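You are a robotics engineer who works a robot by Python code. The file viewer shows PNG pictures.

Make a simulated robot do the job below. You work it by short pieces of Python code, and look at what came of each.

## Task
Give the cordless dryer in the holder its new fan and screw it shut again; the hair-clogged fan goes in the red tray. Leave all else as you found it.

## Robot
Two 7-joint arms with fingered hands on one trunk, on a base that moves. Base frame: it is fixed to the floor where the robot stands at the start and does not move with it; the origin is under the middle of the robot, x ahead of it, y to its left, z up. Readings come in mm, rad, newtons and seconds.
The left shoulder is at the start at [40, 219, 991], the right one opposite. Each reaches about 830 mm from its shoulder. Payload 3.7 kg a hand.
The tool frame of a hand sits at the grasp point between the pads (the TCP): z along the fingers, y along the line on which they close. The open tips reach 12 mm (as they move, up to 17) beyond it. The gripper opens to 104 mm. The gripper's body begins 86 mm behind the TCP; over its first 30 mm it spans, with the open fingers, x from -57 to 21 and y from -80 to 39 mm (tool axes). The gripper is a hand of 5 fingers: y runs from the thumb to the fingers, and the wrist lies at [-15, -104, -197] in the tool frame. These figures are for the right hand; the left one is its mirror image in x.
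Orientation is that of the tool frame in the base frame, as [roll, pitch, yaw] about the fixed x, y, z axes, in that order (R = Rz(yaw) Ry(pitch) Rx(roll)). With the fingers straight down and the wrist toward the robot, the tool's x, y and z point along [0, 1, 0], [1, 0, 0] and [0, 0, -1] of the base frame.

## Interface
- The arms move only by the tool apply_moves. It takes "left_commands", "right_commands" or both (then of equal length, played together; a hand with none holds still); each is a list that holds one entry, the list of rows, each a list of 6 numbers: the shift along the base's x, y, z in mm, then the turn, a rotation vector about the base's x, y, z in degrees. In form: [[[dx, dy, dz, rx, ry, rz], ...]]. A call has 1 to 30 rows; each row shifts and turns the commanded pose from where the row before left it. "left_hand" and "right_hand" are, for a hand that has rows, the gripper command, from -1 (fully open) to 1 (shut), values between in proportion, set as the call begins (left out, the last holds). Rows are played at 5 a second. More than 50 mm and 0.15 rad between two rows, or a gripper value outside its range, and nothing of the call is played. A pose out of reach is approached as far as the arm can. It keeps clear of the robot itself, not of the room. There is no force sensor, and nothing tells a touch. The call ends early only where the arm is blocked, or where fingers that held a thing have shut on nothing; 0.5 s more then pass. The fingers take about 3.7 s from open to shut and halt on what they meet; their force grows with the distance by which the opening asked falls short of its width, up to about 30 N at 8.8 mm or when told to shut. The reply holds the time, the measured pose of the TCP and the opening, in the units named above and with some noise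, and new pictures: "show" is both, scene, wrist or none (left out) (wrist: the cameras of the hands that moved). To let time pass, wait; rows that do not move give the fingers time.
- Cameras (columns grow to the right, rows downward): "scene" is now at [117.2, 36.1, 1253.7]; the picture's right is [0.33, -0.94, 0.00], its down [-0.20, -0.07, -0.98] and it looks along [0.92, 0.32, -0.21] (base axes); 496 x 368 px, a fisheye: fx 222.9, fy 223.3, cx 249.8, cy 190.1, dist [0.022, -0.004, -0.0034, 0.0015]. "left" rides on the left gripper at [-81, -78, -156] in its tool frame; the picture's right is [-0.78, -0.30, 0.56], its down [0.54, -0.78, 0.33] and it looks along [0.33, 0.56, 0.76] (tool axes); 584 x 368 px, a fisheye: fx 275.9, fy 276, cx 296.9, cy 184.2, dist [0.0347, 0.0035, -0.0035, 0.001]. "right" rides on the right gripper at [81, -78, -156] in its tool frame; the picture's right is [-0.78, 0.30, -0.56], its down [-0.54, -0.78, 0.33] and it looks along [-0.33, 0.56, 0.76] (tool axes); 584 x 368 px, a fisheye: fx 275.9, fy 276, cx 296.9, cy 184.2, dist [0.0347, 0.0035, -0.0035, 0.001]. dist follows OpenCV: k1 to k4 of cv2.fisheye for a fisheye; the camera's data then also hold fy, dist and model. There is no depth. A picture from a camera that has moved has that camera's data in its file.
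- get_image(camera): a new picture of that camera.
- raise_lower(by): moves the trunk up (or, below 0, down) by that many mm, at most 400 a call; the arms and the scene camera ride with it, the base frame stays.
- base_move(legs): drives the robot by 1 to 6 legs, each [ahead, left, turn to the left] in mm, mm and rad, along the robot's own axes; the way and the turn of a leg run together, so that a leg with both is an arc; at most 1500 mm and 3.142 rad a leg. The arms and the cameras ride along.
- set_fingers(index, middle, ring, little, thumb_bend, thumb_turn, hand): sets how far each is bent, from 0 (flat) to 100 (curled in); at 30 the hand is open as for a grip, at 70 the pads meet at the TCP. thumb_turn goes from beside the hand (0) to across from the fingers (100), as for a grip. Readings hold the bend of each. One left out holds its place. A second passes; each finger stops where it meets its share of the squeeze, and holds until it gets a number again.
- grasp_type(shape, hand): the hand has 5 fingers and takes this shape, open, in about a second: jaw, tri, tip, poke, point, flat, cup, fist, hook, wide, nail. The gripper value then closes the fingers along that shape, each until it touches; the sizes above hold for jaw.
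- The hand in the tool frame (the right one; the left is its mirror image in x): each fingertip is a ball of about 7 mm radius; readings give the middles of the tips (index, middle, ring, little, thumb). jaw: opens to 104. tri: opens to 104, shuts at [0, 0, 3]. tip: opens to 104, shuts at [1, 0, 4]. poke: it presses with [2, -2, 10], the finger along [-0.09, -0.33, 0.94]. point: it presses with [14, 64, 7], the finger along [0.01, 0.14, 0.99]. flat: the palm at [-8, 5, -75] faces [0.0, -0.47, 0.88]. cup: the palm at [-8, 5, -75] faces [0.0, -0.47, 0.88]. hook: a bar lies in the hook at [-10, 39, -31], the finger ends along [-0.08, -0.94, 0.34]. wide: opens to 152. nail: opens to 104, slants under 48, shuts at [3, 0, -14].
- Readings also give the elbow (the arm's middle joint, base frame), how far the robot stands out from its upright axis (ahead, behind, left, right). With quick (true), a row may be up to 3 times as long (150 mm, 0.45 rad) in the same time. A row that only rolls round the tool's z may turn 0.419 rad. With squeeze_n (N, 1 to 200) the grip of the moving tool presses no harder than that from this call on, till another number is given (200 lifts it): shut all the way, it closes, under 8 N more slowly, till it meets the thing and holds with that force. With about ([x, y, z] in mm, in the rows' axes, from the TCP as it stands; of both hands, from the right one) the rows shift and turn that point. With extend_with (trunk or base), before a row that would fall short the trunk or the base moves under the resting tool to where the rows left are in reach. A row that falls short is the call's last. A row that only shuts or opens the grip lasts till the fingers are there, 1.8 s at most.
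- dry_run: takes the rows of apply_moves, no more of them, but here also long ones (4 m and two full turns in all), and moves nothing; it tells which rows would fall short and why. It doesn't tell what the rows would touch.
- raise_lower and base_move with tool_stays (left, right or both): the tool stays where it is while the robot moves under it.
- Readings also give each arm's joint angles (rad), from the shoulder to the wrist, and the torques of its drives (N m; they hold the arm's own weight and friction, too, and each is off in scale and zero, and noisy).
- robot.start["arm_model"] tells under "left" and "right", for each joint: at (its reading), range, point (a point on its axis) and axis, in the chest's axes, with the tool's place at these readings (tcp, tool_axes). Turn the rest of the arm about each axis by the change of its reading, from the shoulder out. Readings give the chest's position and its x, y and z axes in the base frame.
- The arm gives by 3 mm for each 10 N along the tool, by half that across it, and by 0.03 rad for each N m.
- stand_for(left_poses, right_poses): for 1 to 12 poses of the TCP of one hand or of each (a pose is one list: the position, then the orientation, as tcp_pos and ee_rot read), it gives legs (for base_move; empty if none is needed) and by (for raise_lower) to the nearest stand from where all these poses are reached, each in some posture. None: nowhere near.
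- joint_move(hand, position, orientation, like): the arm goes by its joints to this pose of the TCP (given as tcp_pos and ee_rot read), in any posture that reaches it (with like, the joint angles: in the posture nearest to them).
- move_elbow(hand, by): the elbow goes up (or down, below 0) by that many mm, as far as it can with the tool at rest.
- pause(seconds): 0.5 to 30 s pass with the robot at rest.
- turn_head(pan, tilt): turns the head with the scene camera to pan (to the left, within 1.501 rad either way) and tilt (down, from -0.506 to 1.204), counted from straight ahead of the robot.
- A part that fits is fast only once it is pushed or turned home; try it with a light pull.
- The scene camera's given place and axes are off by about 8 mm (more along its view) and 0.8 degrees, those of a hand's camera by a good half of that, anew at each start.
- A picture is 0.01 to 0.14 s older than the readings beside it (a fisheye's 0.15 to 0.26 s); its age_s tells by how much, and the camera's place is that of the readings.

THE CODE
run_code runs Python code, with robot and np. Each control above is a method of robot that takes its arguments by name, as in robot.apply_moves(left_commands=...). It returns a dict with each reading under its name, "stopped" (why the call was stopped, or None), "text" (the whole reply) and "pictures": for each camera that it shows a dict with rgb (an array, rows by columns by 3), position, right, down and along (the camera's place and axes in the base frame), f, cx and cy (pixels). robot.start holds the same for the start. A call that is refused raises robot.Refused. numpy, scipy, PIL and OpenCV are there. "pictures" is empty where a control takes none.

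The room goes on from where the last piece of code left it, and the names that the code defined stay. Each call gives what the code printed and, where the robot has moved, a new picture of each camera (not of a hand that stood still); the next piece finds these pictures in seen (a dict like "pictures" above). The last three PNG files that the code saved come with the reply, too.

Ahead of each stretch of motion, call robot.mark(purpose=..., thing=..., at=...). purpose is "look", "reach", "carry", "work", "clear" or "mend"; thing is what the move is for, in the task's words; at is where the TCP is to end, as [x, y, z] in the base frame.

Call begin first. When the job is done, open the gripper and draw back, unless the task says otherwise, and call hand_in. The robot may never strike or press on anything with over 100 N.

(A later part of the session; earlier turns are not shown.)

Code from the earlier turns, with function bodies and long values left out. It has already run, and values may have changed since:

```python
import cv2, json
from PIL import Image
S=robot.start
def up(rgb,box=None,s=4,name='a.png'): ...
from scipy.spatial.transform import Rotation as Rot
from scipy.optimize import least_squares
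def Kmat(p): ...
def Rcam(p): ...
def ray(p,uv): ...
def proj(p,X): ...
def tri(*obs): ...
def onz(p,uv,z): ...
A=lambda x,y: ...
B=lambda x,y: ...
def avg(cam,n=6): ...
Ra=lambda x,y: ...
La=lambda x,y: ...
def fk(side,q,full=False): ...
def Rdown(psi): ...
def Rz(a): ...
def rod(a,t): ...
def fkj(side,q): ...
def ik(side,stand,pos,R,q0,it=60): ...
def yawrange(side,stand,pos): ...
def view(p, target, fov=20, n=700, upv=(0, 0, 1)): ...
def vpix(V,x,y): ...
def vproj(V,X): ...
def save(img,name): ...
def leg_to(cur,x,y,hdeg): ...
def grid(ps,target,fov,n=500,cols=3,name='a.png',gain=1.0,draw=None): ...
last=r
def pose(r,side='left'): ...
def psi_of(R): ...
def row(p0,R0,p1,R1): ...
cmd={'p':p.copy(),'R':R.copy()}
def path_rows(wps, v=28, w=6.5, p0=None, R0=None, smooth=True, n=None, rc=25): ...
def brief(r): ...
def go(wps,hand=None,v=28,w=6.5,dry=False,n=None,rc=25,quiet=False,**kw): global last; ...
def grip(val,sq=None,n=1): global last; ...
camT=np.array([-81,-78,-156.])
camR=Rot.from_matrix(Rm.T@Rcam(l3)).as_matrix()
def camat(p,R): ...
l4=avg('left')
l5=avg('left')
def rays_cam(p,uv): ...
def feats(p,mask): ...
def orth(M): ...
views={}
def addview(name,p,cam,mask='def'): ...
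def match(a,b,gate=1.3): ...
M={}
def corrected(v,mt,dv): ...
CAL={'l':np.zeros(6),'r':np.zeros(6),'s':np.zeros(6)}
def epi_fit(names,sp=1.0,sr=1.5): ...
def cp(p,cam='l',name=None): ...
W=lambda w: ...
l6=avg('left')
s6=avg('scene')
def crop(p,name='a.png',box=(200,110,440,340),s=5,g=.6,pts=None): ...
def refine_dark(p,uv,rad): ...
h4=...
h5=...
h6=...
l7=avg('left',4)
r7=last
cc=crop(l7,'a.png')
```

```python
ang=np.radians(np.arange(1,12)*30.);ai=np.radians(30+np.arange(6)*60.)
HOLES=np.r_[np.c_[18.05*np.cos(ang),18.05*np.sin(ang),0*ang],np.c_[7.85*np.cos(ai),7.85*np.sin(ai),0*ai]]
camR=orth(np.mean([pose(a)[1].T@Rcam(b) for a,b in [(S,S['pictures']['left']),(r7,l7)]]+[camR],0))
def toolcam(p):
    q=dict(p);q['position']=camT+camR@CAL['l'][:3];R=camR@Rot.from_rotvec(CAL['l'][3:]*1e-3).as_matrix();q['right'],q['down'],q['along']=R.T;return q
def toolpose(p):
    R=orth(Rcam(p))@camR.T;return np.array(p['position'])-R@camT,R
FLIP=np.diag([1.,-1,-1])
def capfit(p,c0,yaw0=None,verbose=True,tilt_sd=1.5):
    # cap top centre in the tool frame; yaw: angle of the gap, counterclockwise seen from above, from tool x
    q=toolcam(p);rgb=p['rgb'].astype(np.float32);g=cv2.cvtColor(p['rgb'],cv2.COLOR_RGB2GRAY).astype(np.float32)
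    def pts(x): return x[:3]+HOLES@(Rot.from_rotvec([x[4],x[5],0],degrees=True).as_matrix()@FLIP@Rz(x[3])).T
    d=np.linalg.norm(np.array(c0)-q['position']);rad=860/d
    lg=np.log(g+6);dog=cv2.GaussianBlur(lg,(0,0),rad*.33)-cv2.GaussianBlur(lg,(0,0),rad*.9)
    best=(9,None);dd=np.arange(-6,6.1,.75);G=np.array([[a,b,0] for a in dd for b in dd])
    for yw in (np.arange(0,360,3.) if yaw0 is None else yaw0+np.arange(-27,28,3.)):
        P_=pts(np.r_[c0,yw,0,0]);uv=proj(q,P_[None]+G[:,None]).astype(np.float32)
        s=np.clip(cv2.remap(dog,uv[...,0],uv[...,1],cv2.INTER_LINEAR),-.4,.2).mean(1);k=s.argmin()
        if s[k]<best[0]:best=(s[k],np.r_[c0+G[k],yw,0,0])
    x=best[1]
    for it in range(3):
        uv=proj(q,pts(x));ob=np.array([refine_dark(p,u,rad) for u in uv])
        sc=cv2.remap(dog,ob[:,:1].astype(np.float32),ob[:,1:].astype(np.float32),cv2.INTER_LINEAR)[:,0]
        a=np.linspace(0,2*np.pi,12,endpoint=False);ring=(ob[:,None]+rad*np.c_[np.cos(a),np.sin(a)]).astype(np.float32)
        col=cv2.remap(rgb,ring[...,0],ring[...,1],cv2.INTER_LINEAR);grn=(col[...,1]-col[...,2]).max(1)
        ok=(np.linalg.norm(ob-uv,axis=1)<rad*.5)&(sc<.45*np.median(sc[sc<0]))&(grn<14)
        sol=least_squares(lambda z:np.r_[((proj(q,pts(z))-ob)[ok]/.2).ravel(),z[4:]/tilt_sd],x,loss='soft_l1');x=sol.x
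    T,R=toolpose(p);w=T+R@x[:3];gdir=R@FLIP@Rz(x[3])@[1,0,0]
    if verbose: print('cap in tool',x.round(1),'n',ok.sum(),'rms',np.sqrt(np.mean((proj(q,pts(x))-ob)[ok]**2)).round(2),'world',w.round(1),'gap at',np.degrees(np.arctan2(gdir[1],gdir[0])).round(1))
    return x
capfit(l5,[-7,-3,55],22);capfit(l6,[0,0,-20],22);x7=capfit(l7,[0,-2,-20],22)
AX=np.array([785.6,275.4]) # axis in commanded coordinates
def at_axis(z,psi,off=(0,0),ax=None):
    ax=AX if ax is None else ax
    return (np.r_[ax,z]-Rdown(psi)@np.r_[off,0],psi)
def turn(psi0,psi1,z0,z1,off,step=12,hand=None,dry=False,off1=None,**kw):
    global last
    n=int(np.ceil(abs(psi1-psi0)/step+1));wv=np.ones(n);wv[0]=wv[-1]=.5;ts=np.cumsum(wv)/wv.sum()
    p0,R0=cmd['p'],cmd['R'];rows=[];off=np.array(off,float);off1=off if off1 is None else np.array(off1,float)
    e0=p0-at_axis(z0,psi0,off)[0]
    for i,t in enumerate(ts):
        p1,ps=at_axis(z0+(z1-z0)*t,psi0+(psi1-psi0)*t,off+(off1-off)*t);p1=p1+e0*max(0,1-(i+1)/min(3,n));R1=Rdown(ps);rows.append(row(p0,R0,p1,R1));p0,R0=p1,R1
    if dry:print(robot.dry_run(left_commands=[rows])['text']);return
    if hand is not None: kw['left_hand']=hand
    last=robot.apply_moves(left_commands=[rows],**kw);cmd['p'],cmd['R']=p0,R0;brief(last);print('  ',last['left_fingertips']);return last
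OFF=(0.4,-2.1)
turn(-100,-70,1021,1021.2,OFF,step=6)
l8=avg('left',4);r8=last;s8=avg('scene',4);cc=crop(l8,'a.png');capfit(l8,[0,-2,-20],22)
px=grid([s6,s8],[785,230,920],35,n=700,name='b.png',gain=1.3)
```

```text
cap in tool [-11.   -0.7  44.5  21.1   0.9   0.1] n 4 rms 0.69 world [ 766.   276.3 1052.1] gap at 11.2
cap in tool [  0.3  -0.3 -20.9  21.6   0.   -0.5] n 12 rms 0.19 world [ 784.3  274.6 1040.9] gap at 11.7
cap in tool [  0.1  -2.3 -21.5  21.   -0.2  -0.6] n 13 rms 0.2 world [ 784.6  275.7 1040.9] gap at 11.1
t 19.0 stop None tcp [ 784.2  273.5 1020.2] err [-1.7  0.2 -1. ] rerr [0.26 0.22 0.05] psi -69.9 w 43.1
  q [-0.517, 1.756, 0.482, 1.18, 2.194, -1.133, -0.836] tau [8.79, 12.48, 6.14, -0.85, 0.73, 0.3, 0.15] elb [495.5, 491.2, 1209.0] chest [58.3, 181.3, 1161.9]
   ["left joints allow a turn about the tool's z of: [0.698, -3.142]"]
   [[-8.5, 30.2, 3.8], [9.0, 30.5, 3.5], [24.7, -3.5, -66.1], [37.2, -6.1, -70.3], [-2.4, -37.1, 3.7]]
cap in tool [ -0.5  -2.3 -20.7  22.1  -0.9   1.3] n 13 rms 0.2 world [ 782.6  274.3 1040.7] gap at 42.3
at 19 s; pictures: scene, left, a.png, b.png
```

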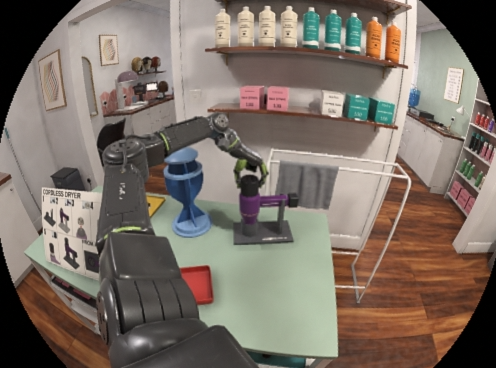

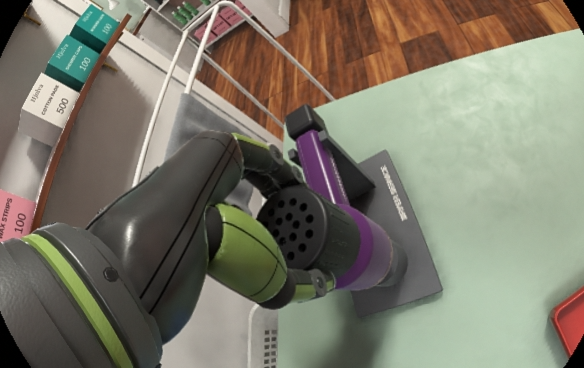

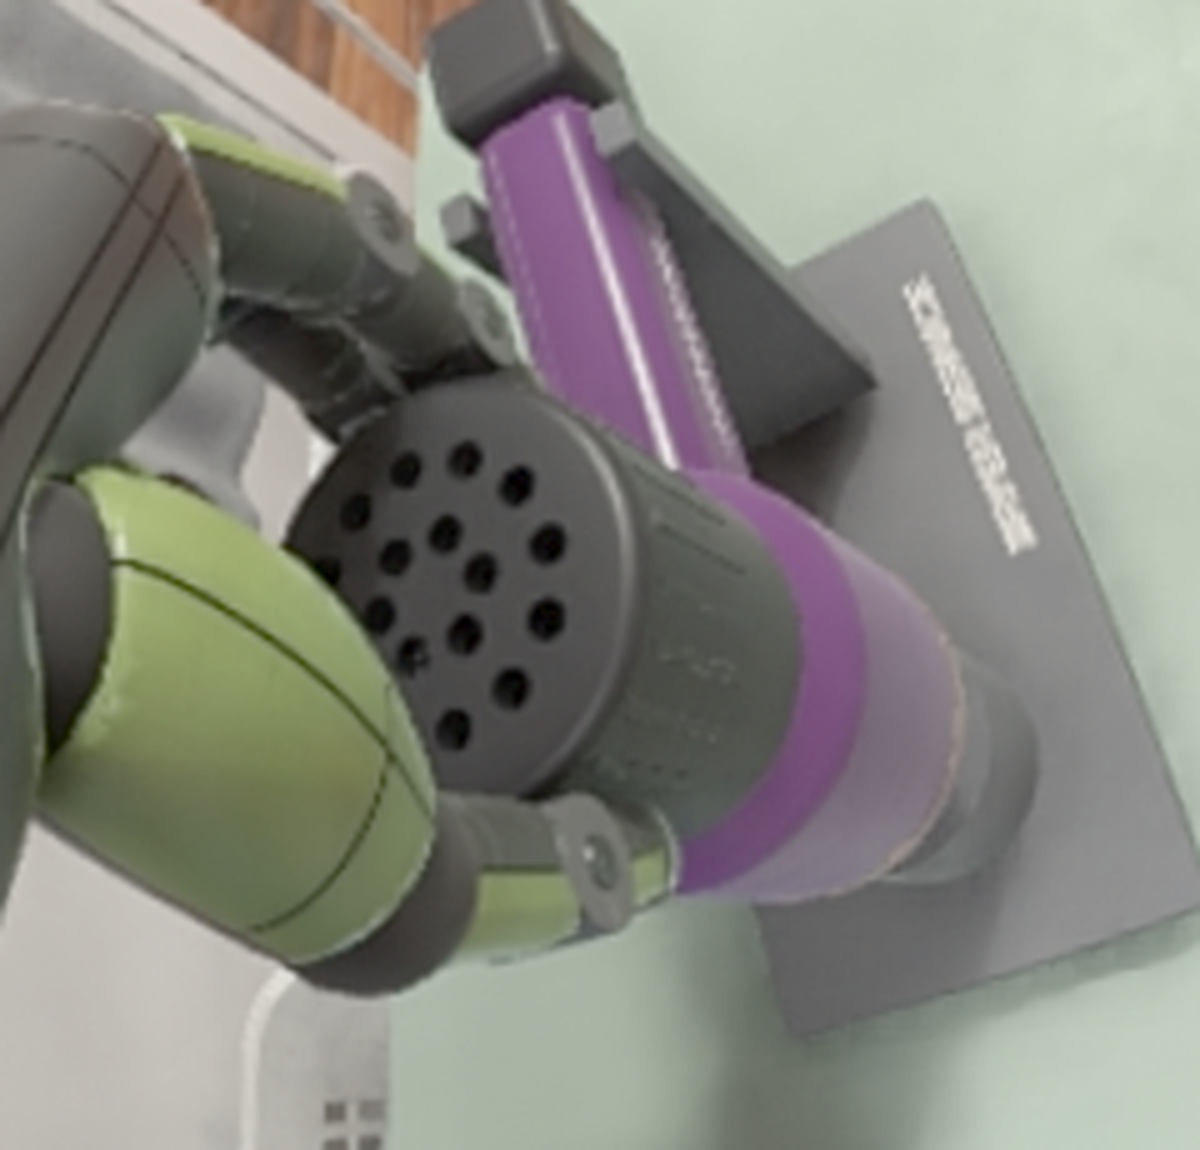

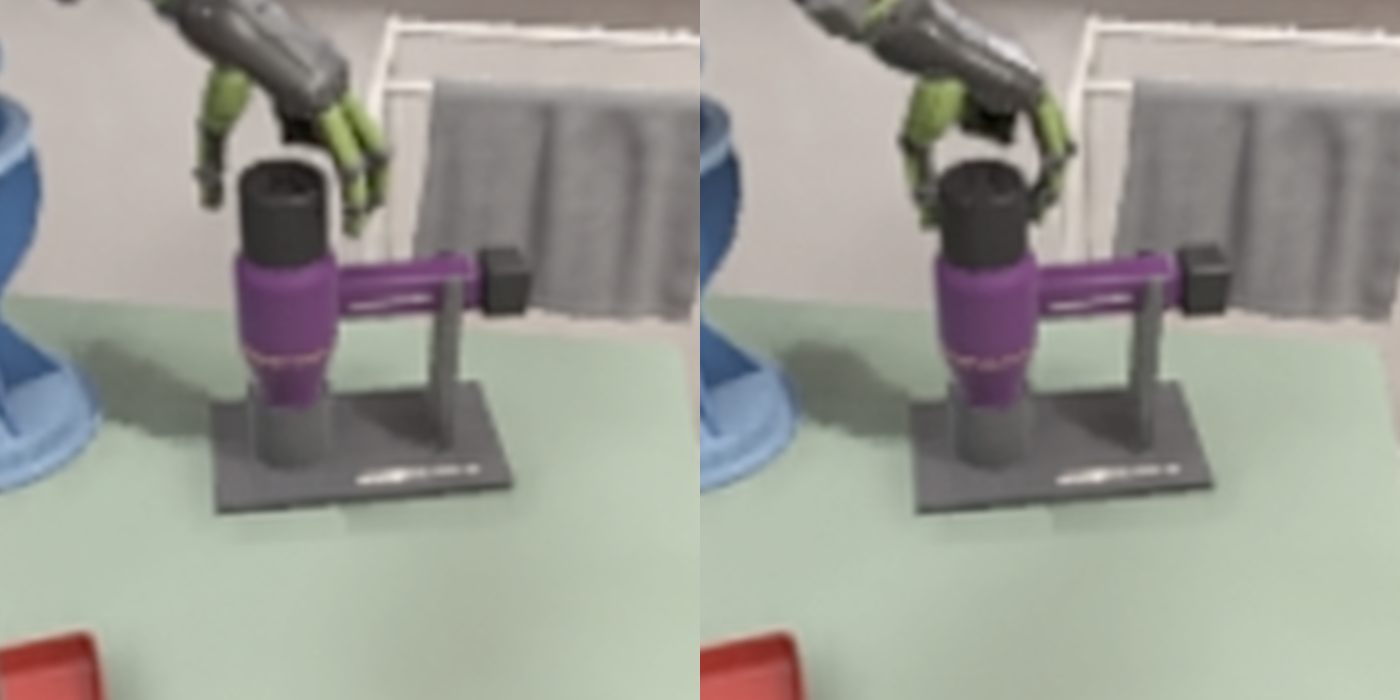

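```python
turn(-70,100,1021.2,1022.6,OFF,step=9,dry=True)
turn(-70,100,1021.2,1022.6,OFF,step=9)
l9=avg('left',4);r9=last;s9=avg('scene',4);cc=crop(l9,'a.png');capfit(l9,[0,-2,-20],22)
px=grid([s6,s9],[785,230,920],35,n=700,name='b.png',gain=1.3)
```

```text
every row is in reach
left fingertips at the last pose, as now bent (base frame): [[788.0, 308.0, 1019.0], [770.0, 305.0, 1019.0], [760.0, 269.0, 1089.0], [749.0, 265.0, 1093.0], [792.0, 241.0, 1020.0]]
t 23.3 stop None tcp [ 783.7  276.3 1021.9] err [-1.9 -1.2 -0.7] rerr [-0.07  0.22  0.  ] psi 100.0 w 42.8
  q [-1.005, 2.339, 0.508, 0.906, 1.813, -1.826, 2.334] tau [14.13, 7.36, 3.43, -4.02, -0.27, -0.47, 0.05] elb [538.2, 317.9, 1267.7] chest [58.6, 179.8, 1160.6]
   ["left joints allow a turn about the tool's z of: [3.665, -0.349]"]
   [[-8.5, 30.2, 3.8], [9.0, 30.5, 3.5], [24.7, -3.5, -66.1], [37.2, -6.1, -70.3], [0.2, -36.9, 1.8]]
cap in tool [ -0.7  -3.8 -23.2  20.5  -0.7  -0.5] n 13 rms 0.26 world [ 784.7  273.  1045.8] gap at -149.4
at 23 s; pictures: scene, left, a.png, b.png
```

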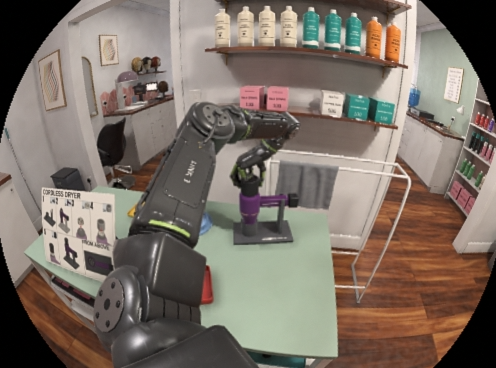

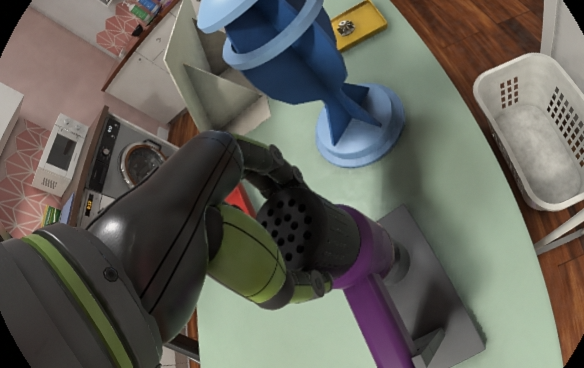

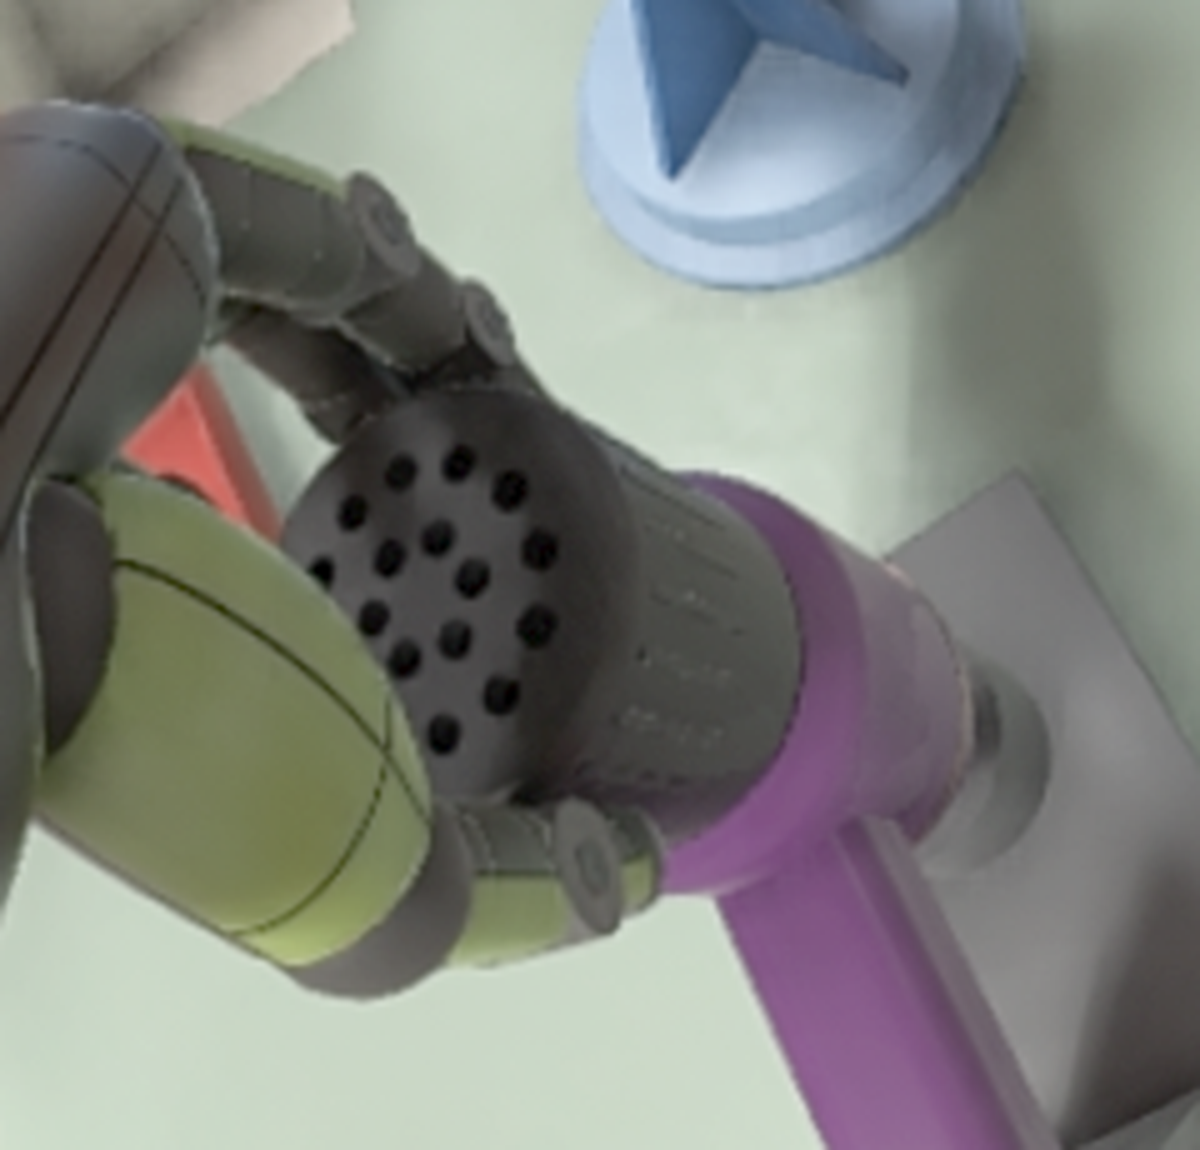

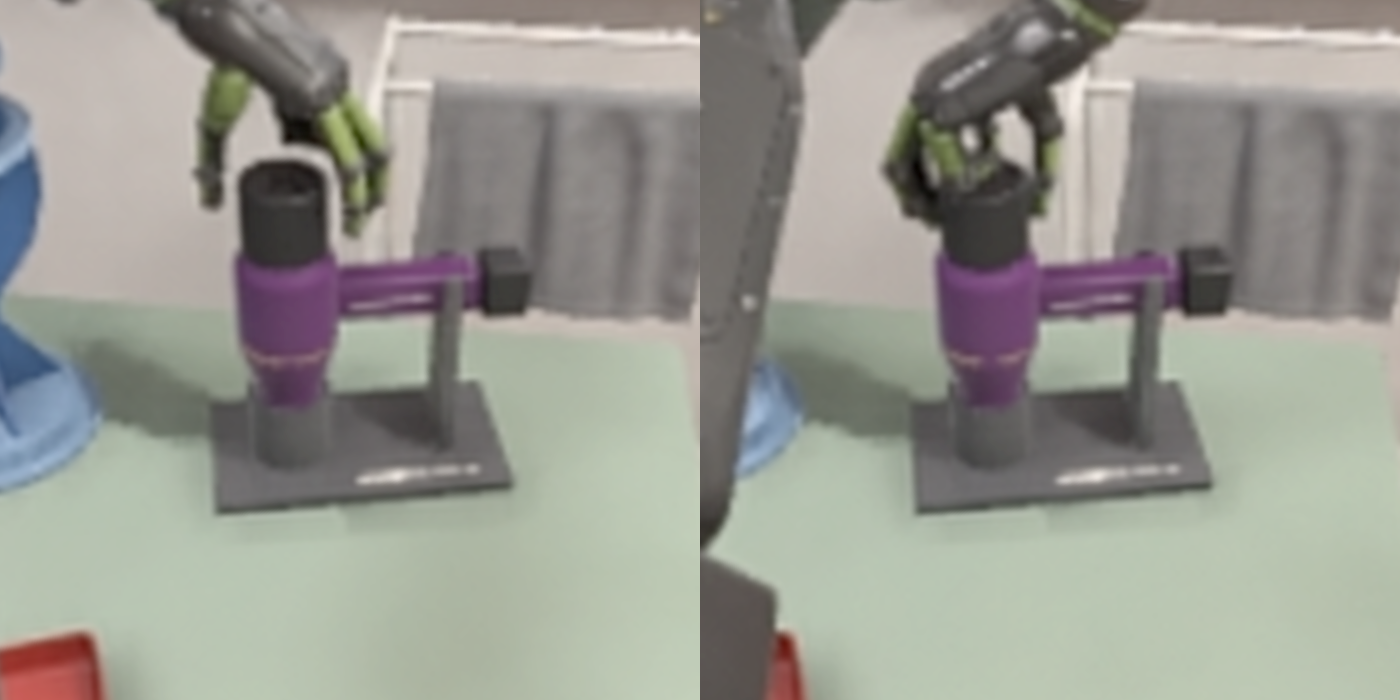

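```python
go([(cmd['p']+[0,0,4],100)],n=2)
l10=avg('left',4);r10=last;s10=avg('scene',4);cc=crop(l10,'a.png');capfit(l10,[0,-2,-20],22)
def shift(a,b,box):
    f=lambda p:cv2.cvtColor(p['rgb'],cv2.COLOR_RGB2GRAY).astype(np.float32)
    x0,y0,x1,y1=box;Wm=np.float32([[1,0,x0],[0,1,y0]])
    try: c,Wm=cv2.findTransformECC(f(a)[y0:y1,x0:x1],f(b),Wm,cv2.MOTION_TRANSLATION,(3,100,1e-5),None,3)
    except Exception as e: return None
    return (Wm[:,2]-[x0,y0]).round(2),round(c,3)
print('scene body',shift(s9,s10,(236,200,264,222)),'battery',shift(s9,s10,(285,190,303,210)),'plate',shift(s9,s10,(230,232,296,248)))
print('left ring',shift(l9,l10,(376,222,398,262)),'plate',shift(l9,l10,(395,198,420,220)),'cap',shift(l9,l10,(280,195,315,245)))
px=grid([s9,s10],[785,230,920],35,n=700,name='b.png',gain=1.3)
```

```text
t 24.2 stop None tcp [ 783.3  275.7 1024.7] err [-2.3 -1.8 -1.9] rerr [ 0.12  0.49 -0.11] psi 99.9 w 42.8
  q [-1.0, 2.342, 0.508, 0.902, 1.812, -1.833, 2.328] tau [16.9, 6.48, 2.83, -4.88, -1.13, -0.89, 0.15] elb [534.1, 320.7, 1274.3] chest [59.9, 179.4, 1161.6]
   ["left joints allow a turn about the tool's z of: [3.665, -0.349]"]
cap in tool [ -1.1  -4.1 -22.9  21.8  -0.7   0.3] n 13 rms 0.23 world [ 787.7  273.6 1047.3] gap at -148.1
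scene body (array([-0.18, -0.46]), 0.996) battery (array([ 0.08, -0.05]), 0.998) plate (array([-0.26, -0.  ]), 0.998)
left ring (array([ 0.25, -0.34]), 0.989) plate (array([1.07, 0.42]), 0.988) cap (array([0.87, 0.17]), 0.976)
at 24 s; pictures: scene, a.png, b.png
```

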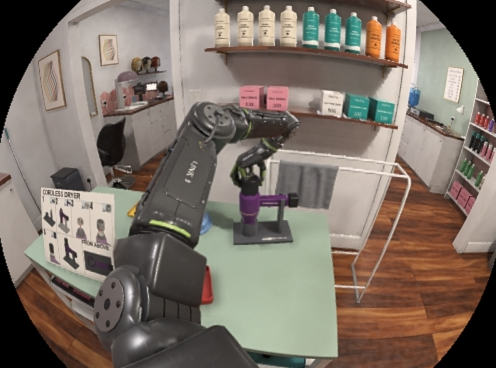

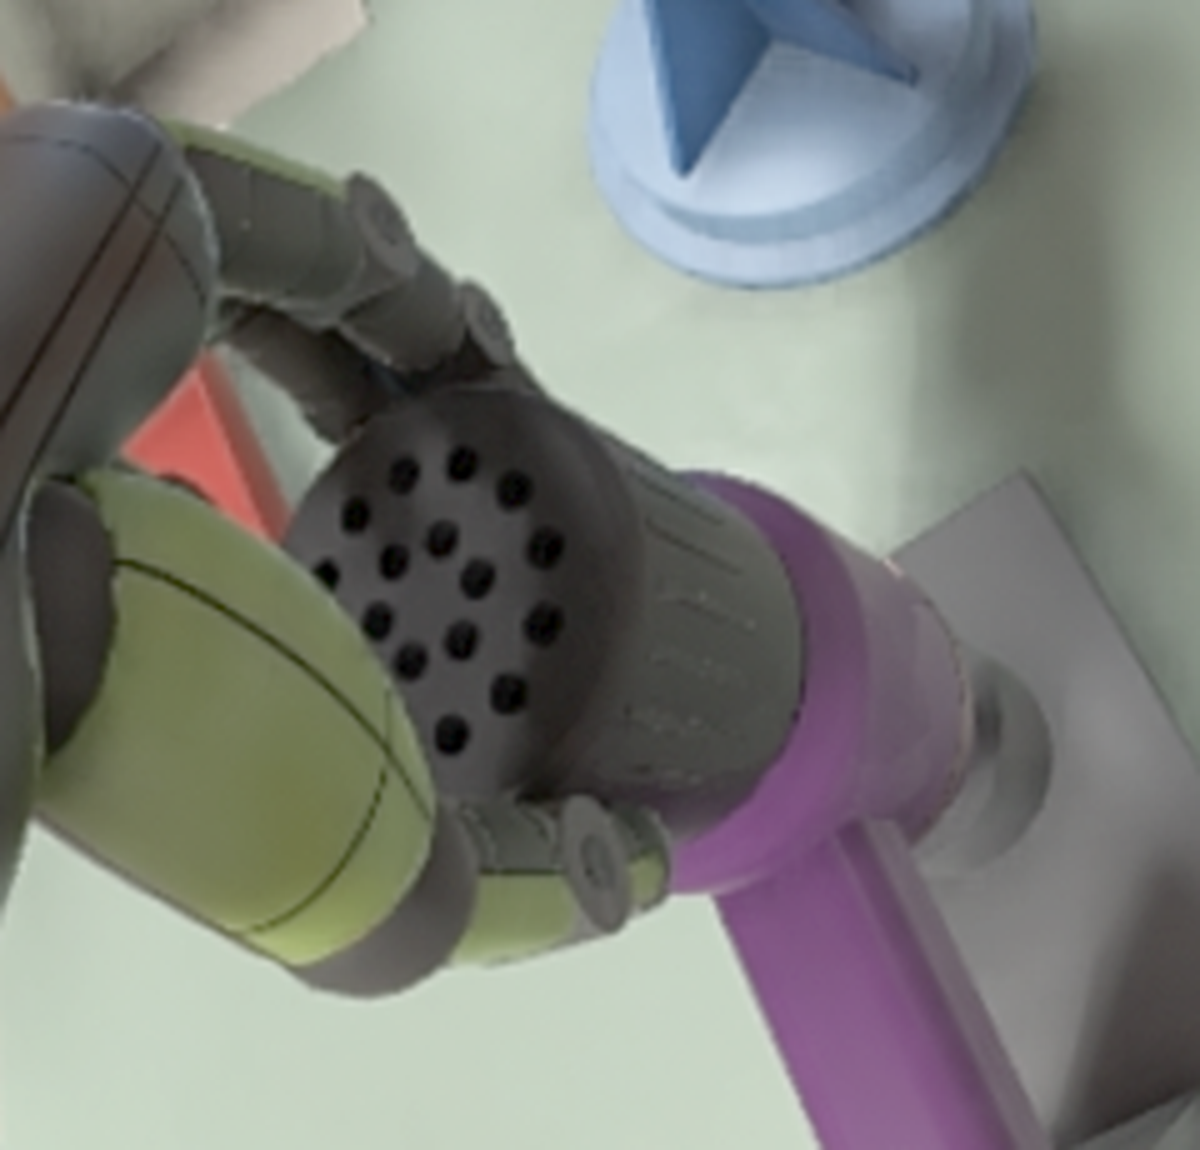

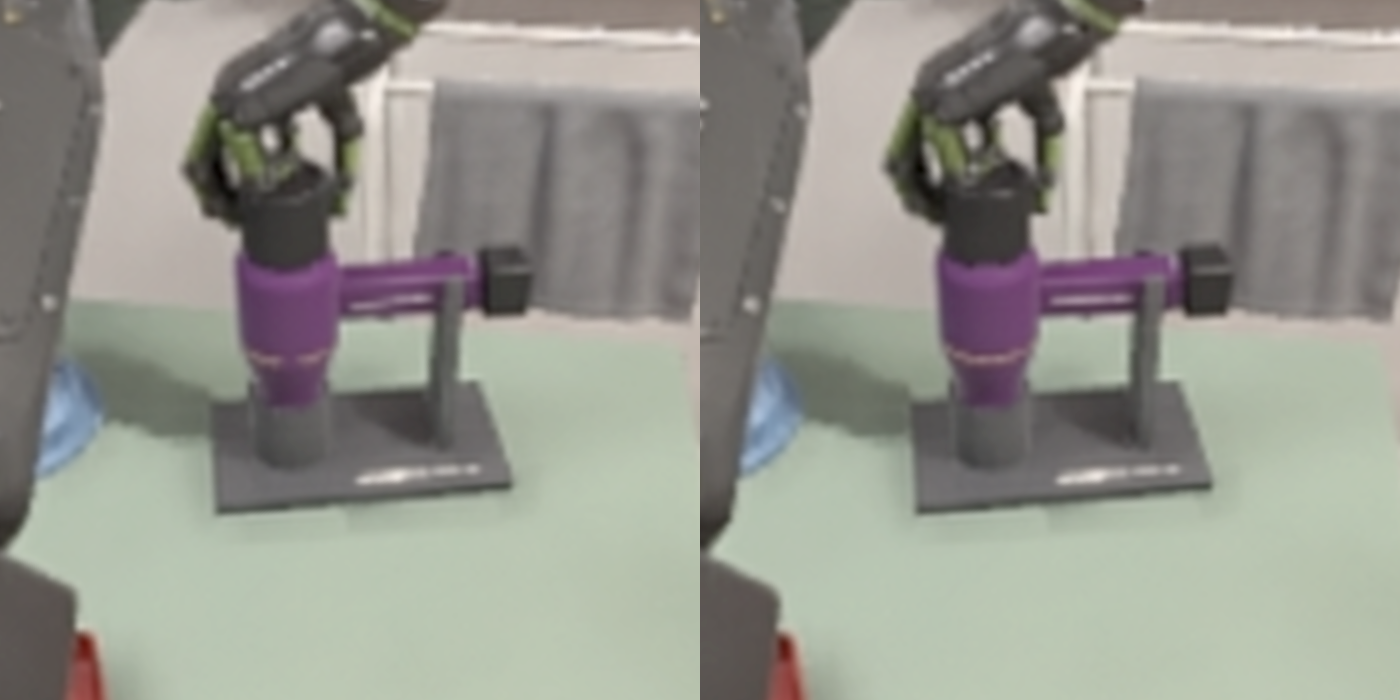

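```python
go([(cmd['p']+[0,0,-4],100)],n=1,quiet=True)
grip(W(80))
l11=avg('left',4);capfit(l11,[0,-2,-20],22)
turn(100,-100,1022.6,1022.6,OFF,step=20)
l12=avg('left',4);capfit(l12,[0,-2,-20],222);cc=crop(l12,'a.png')
```

```text
t 26.2 stop None tcp [ 782.8  276.7 1024.7] err [-2.8 -0.8  2.1] rerr [-0.02  0.29  0.  ] psi 100.0 w 77.5
  q [-1.004, 2.34, 0.508, 0.904, 1.813, -1.829, 2.33] tau [13.72, 5.76, 2.5, -4.03, -0.52, -0.5, 0.0] elb [534.5, 323.4, 1268.8] chest [58.4, 180.5, 1161.1]
   ["left joints allow a turn about the tool's z of: [3.665, -0.349]"]
   [39.0, 39.0, 97.0, 98.0, 41.0, 99.0] [[-9.1, 47.2, 3.5], [8.7, 47.1, 4.3], [25.0, -6.6, -57.8], [37.6, -8.4, -64.6], [0.8, -47.9, 1.9]]
cap in tool [ -1.5  -2.9 -20.9  21.3  -1.2  -0.6] n 15 rms 0.3 world [ 785.2  275.1 1043.8] gap at -148.7
t 29.0 stop None tcp [ 783.2  273.1 1023.6] err [-1.6 -0.3  1. ] rerr [-0.03  0.01 -0.26] psi -100.3 w 77.2
  q [-0.913, 1.99, 0.579, 0.752, 2.662, -1.484, -1.56] tau [10.84, 8.9, 3.76, -2.57, 0.67, -0.03, 0.09] elb [523.7, 423.2, 1234.3] chest [58.8, 180.8, 1161.1]
   ["left joints allow a turn about the tool's z of: [0.175, -3.84]"]
   [[-9.1, 47.2, 3.5], [8.7, 47.1, 4.3], [24.5, -6.4, -55.2], [36.3, -7.7, -62.4], [0.8, -47.9, 1.9]]
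cap in tool [-2.000e-01 -2.300e+00 -2.020e+01  2.212e+02  6.000e-01 -4.000e-01] n 13 rms 0.12 world [ 781.3  274.6 1044.6] gap at -149.1
at 29 s; pictures: scene, left, a.png
```

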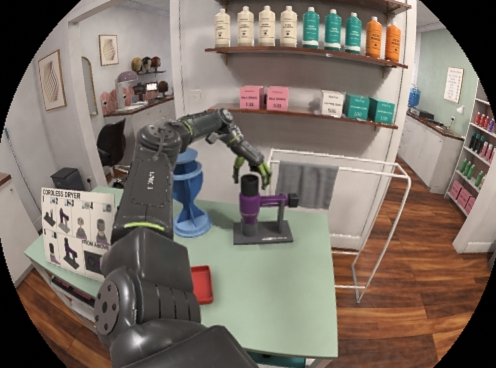

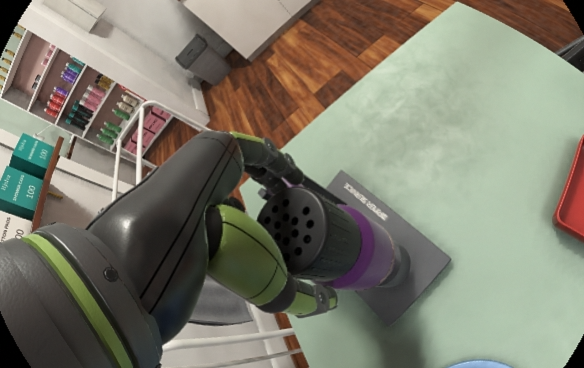

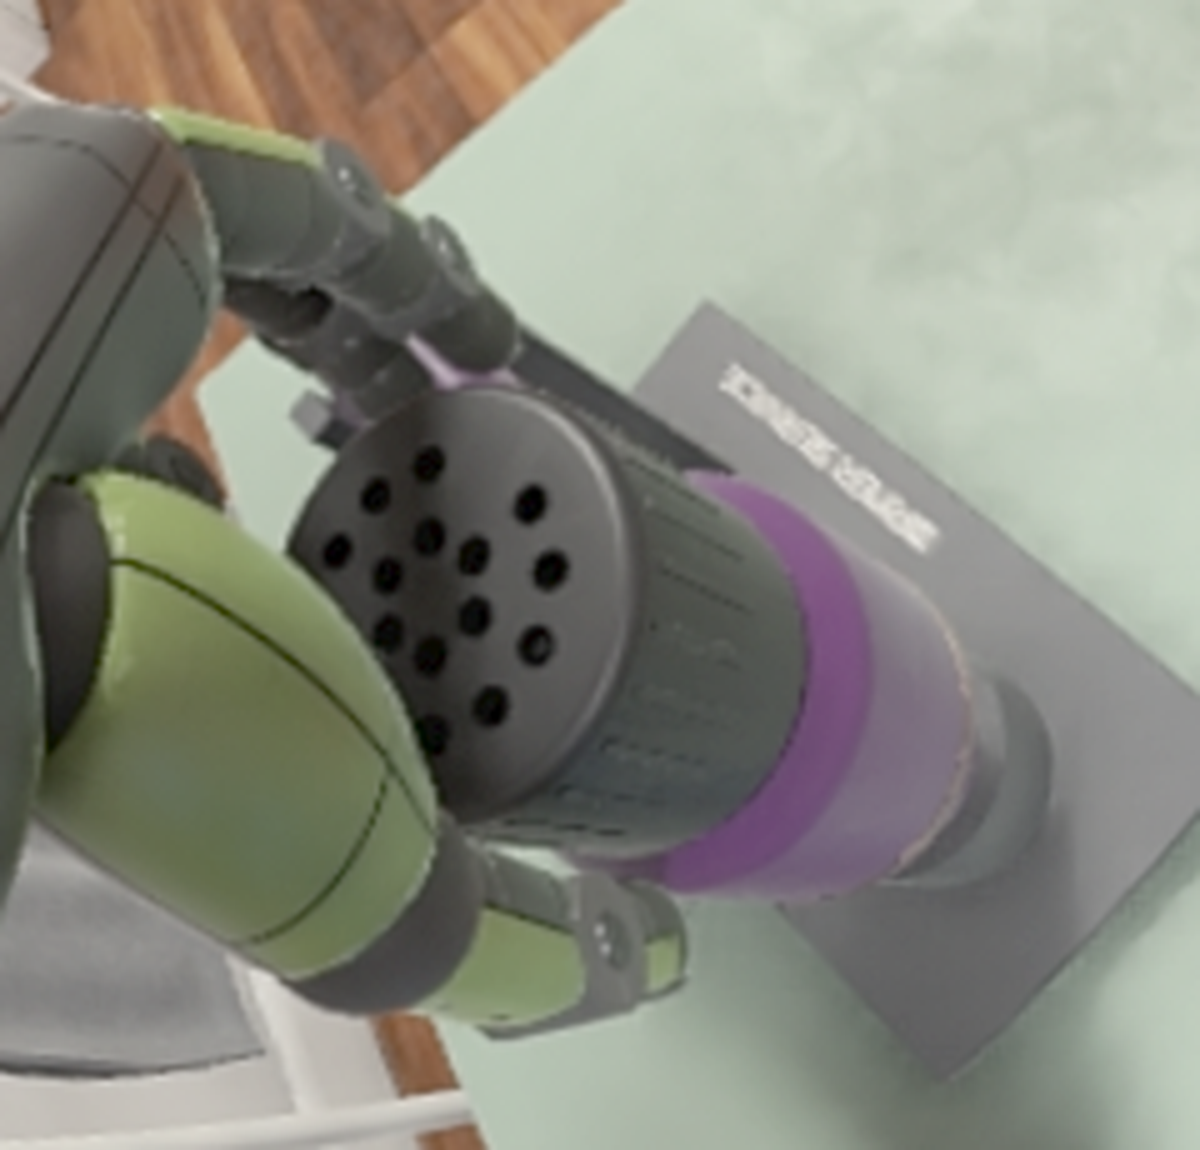

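```python
np.set_printoptions(suppress=True,linewidth=160)
grip(1)
turn(-100,100,1022.6,1024.2,OFF,step=10)
l13=avg('left',4);r13=last;s13=avg('scene',4);capfit(l13,[0,-2,-20],222)
go([(cmd['p']+[0,0,4.5],100)],n=2)
l14=avg('left',4);r14=last;s14=avg('scene',4);cc=crop(l14,'a.png');capfit(l14,[0,-2,-20],222)
print('scene body',shift(s13,s14,(236,200,264,222)),'battery',shift(s13,s14,(285,190,303,210)),'plate',shift(s13,s14,(230,232,296,248)))
print('left ring',shift(l13,l14,(376,222,398,262)),'plate',shift(l13,l14,(395,198,420,220)),'cap',shift(l13,l14,(280,195,315,245)))
px=grid([s13,s14],[785,230,920],35,n=700,name='b.png',gain=1.3)
```

```text
t 30.9 stop None tcp [ 783.8  273.4 1023.5] err [-1.  -0.   0.9] rerr [ 0.27  0.01 -0.08] psi -100.1 w 45.8
  q [-0.916, 1.993, 0.578, 0.747, 2.662, -1.484, -1.559] tau [10.85, 9.44, 3.94, -2.45, 0.88, -0.05, 0.05] elb [523.4, 421.3, 1234.6] chest [60.1, 181.6, 1161.6]
   ["left joints allow a turn about the tool's z of: [0.175, -3.84]"]
   [51.0, 51.0, 98.0, 100.0, 55.0, 100.0] [[-9.6, 32.5, 4.2], [8.2, 32.7, 3.5], [24.6, -7.3, -60.4], [36.3, -6.5, -66.8], [-0.1, -34.3, 2.8]]
t 35.6 stop None tcp [ 782.8  275.5 1025.3] err [-2.8 -2.   1.1] rerr [-0.37  0.23 -0.11] psi 99.9 w 44.7
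  q [-0.986, 2.354, 0.452, 0.906, 1.857, -1.801, 2.321] tau [13.28, 4.91, 1.77, -3.46, -0.67, -0.66, -0.01] elb [537.3, 316.0, 1277.1] chest [58.0, 180.5, 1162.2]
   ["left joints allow a turn about the tool's z of: [3.665, -0.349]"]
   [[-9.6, 32.5, 4.2], [8.3, 31.5, 2.6], [25.6, -4.1, -65.1], [36.8, -5.1, -70.0], [-1.4, -35.2, 3.1]]
cap in tool [ -1.1  -1.8 -21.5 221.   -0.4   0.1] n 13 rms 0.34 world [ 784.8  275.  1045.7] gap at 50.7
t 36.1 stop None tcp [ 783.9  276.3 1026.1] err [-1.7 -1.2 -2.6] rerr [-0.16  0.38 -0.23] psi 99.8 w 44.6
  q [-0.983, 2.356, 0.452, 0.908, 1.857, -1.805, 2.321] tau [16.77, 7.34, 2.51, -4.96, -1.13, -1.0, 0.08] elb [534.7, 318.5, 1276.7] chest [59.0, 179.0, 1162.5]
   ["left joints allow a turn about the tool's z of: [3.665, -0.349]"]
cap in tool [ -1.   -1.7 -21.  221.2  -0.6   0.4] n 12 rms 0.3 world [ 786.2  275.6 1046.3] gap at 50.9
scene body (array([ 0.06, -0.14]), 0.998) battery (array([ 0.01, -0.05]), 0.998) plate (array([0.01, 0.01]), 1.0)
left ring (array([ 0.1 , -0.49]), 0.962) plate (array([ 0.52, -0.29]), 0.99) cap (array([0.42, 0.07]), 0.99)
at 36 s; pictures: scene, left, a.png, b.png
```

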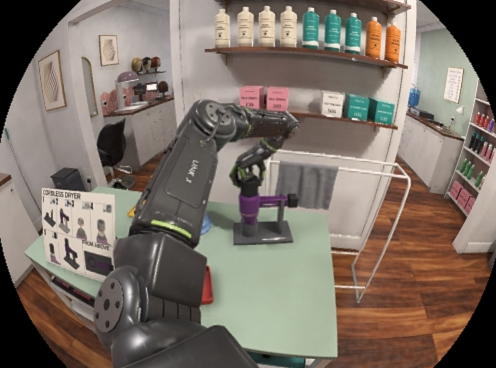

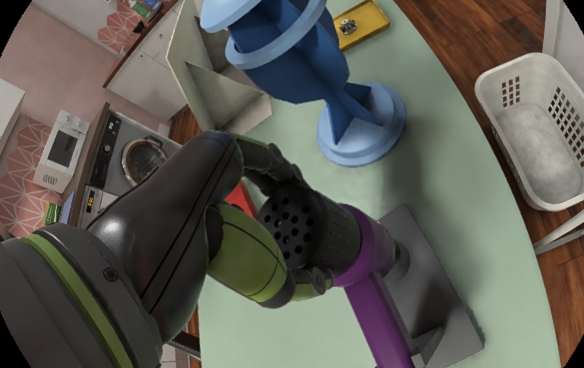

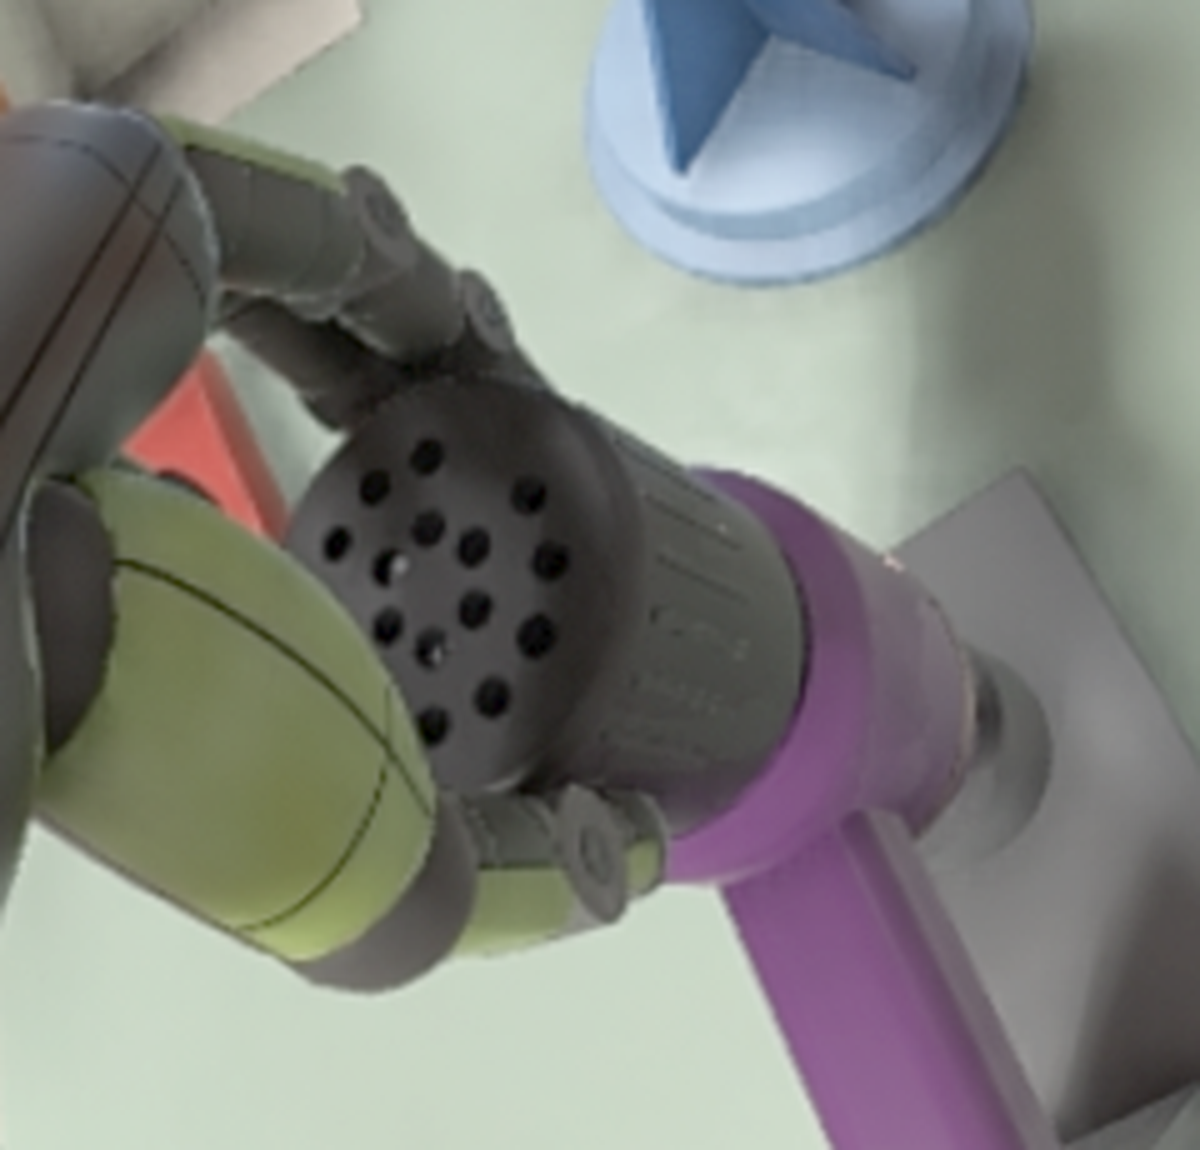

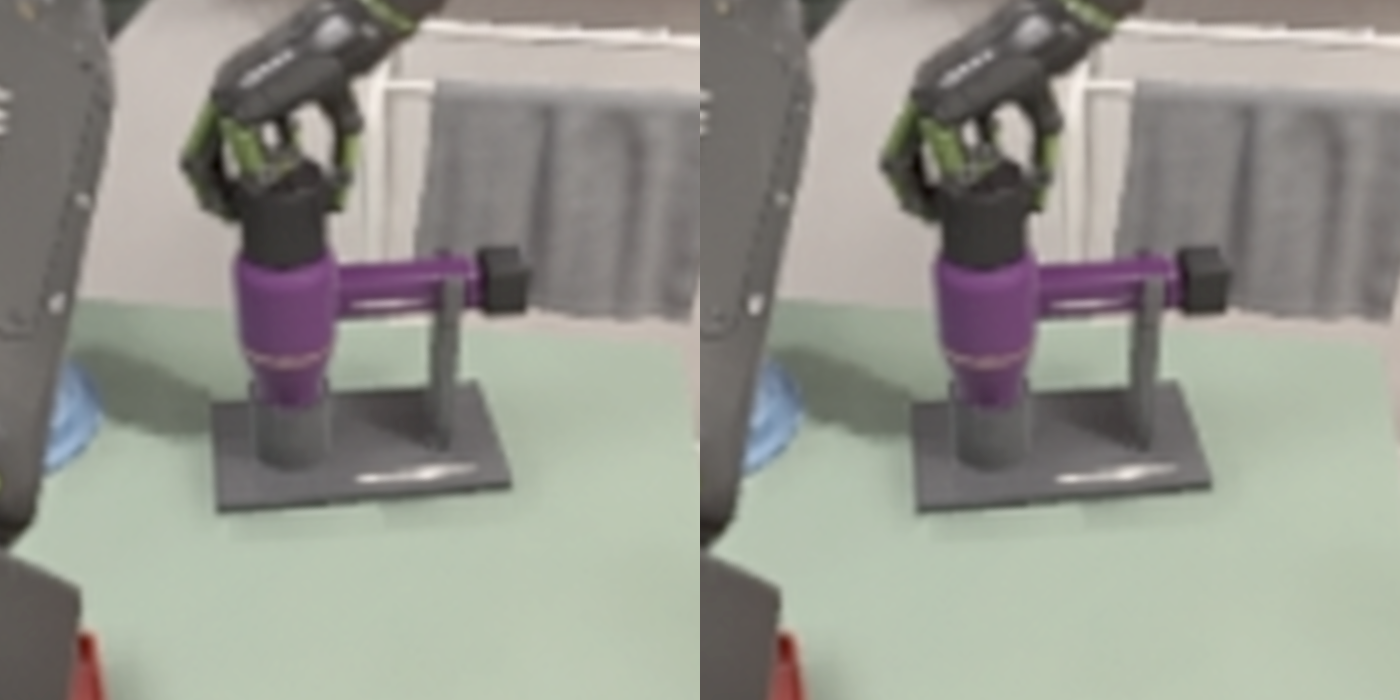

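```python
print('since start: body',shift(s6,s14,(236,200,264,222)),'battery',shift(s6,s14,(285,190,303,210)),'plateL',shift(s6,s14,(228,234,245,250)),'plateR',shift(s6,s14,(284,232,298,248)),'table',shift(s6,s14,(325,345,345,362)),shift(s6,s14,(395,165,415,190)))
go([(cmd['p']+[0,0,-4],100)],n=1,quiet=True)
grip(W(78))
l15=avg('left',4);capfit(l15,[0,-2,-20],222)
turn(100,-100,1024.7,1024.7,OFF,step=20)
l16=avg('left',4);capfit(l16,[0,-2,-20],62);cc=crop(l16,'a.png')
```

```text
since start: body (array([-0.34,  0.19]), 0.995) battery (array([-0.3 ,  0.04]), 0.997) plateL (array([-0.24,  0.42]), 0.997) plateR (array([-0.34,  0.14]), 0.99) table (array([-0.43,  0.12]), 0.999) (array([-0.16,  0.07]), 0.994)
t 38.0 stop None tcp [ 783.8  278.  1025.9] err [-1.8  0.5  1.2] rerr [-0.19  0.2  -0.34] psi 99.7 w 79.0
  q [-0.988, 2.356, 0.45, 0.902, 1.855, -1.801, 2.318] tau [14.7, 6.54, 2.59, -3.84, -0.54, -0.54, 0.05] elb [535.5, 318.9, 1273.4] chest [58.9, 180.1, 1160.8]
   ["left joints allow a turn about the tool's z of: [3.665, -0.349]"]
   [40.0, 39.0, 96.0, 98.0, 40.0, 98.0] [[-9.7, 46.1, 3.8], [7.8, 47.7, 3.9], [24.5, -7.8, -57.2], [37.0, -7.6, -65.1], [0.0, -47.9, 3.2]]
cap in tool [  0.   -2.3 -20.7 221.4  -0.5   0.5] n 12 rms 0.33 world [ 784.8  275.  1045.5] gap at 51.2
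t 40.7 stop None tcp [ 783.9  272.1 1025.3] err [-0.9 -1.3  0.6] rerr [ 0.05  0.11 -0.31] psi -100.3 w 78.7
  q [-0.915, 1.993, 0.572, 0.747, 2.669, -1.485, -1.564] tau [10.95, 8.41, 3.74, -2.57, 0.67, -0.02, 0.07] elb [525.1, 423.6, 1235.7] chest [59.2, 180.3, 1160.8]
   ["left joints allow a turn about the tool's z of: [0.175, -3.84]"]
   [[-9.7, 46.1, 3.8], [7.8, 47.7, 3.9], [25.1, -7.1, -55.7], [37.6, -7.6, -62.3], [-0.1, -46.8, 3.2]]
cap in tool [ -0.5  -3.6 -20.1  60.3   0.1  -1.2] n 13 rms 0.31 world [ 782.8  275.6 1045.5] gap at 50.0
at 41 s; pictures: scene, left, a.png
```

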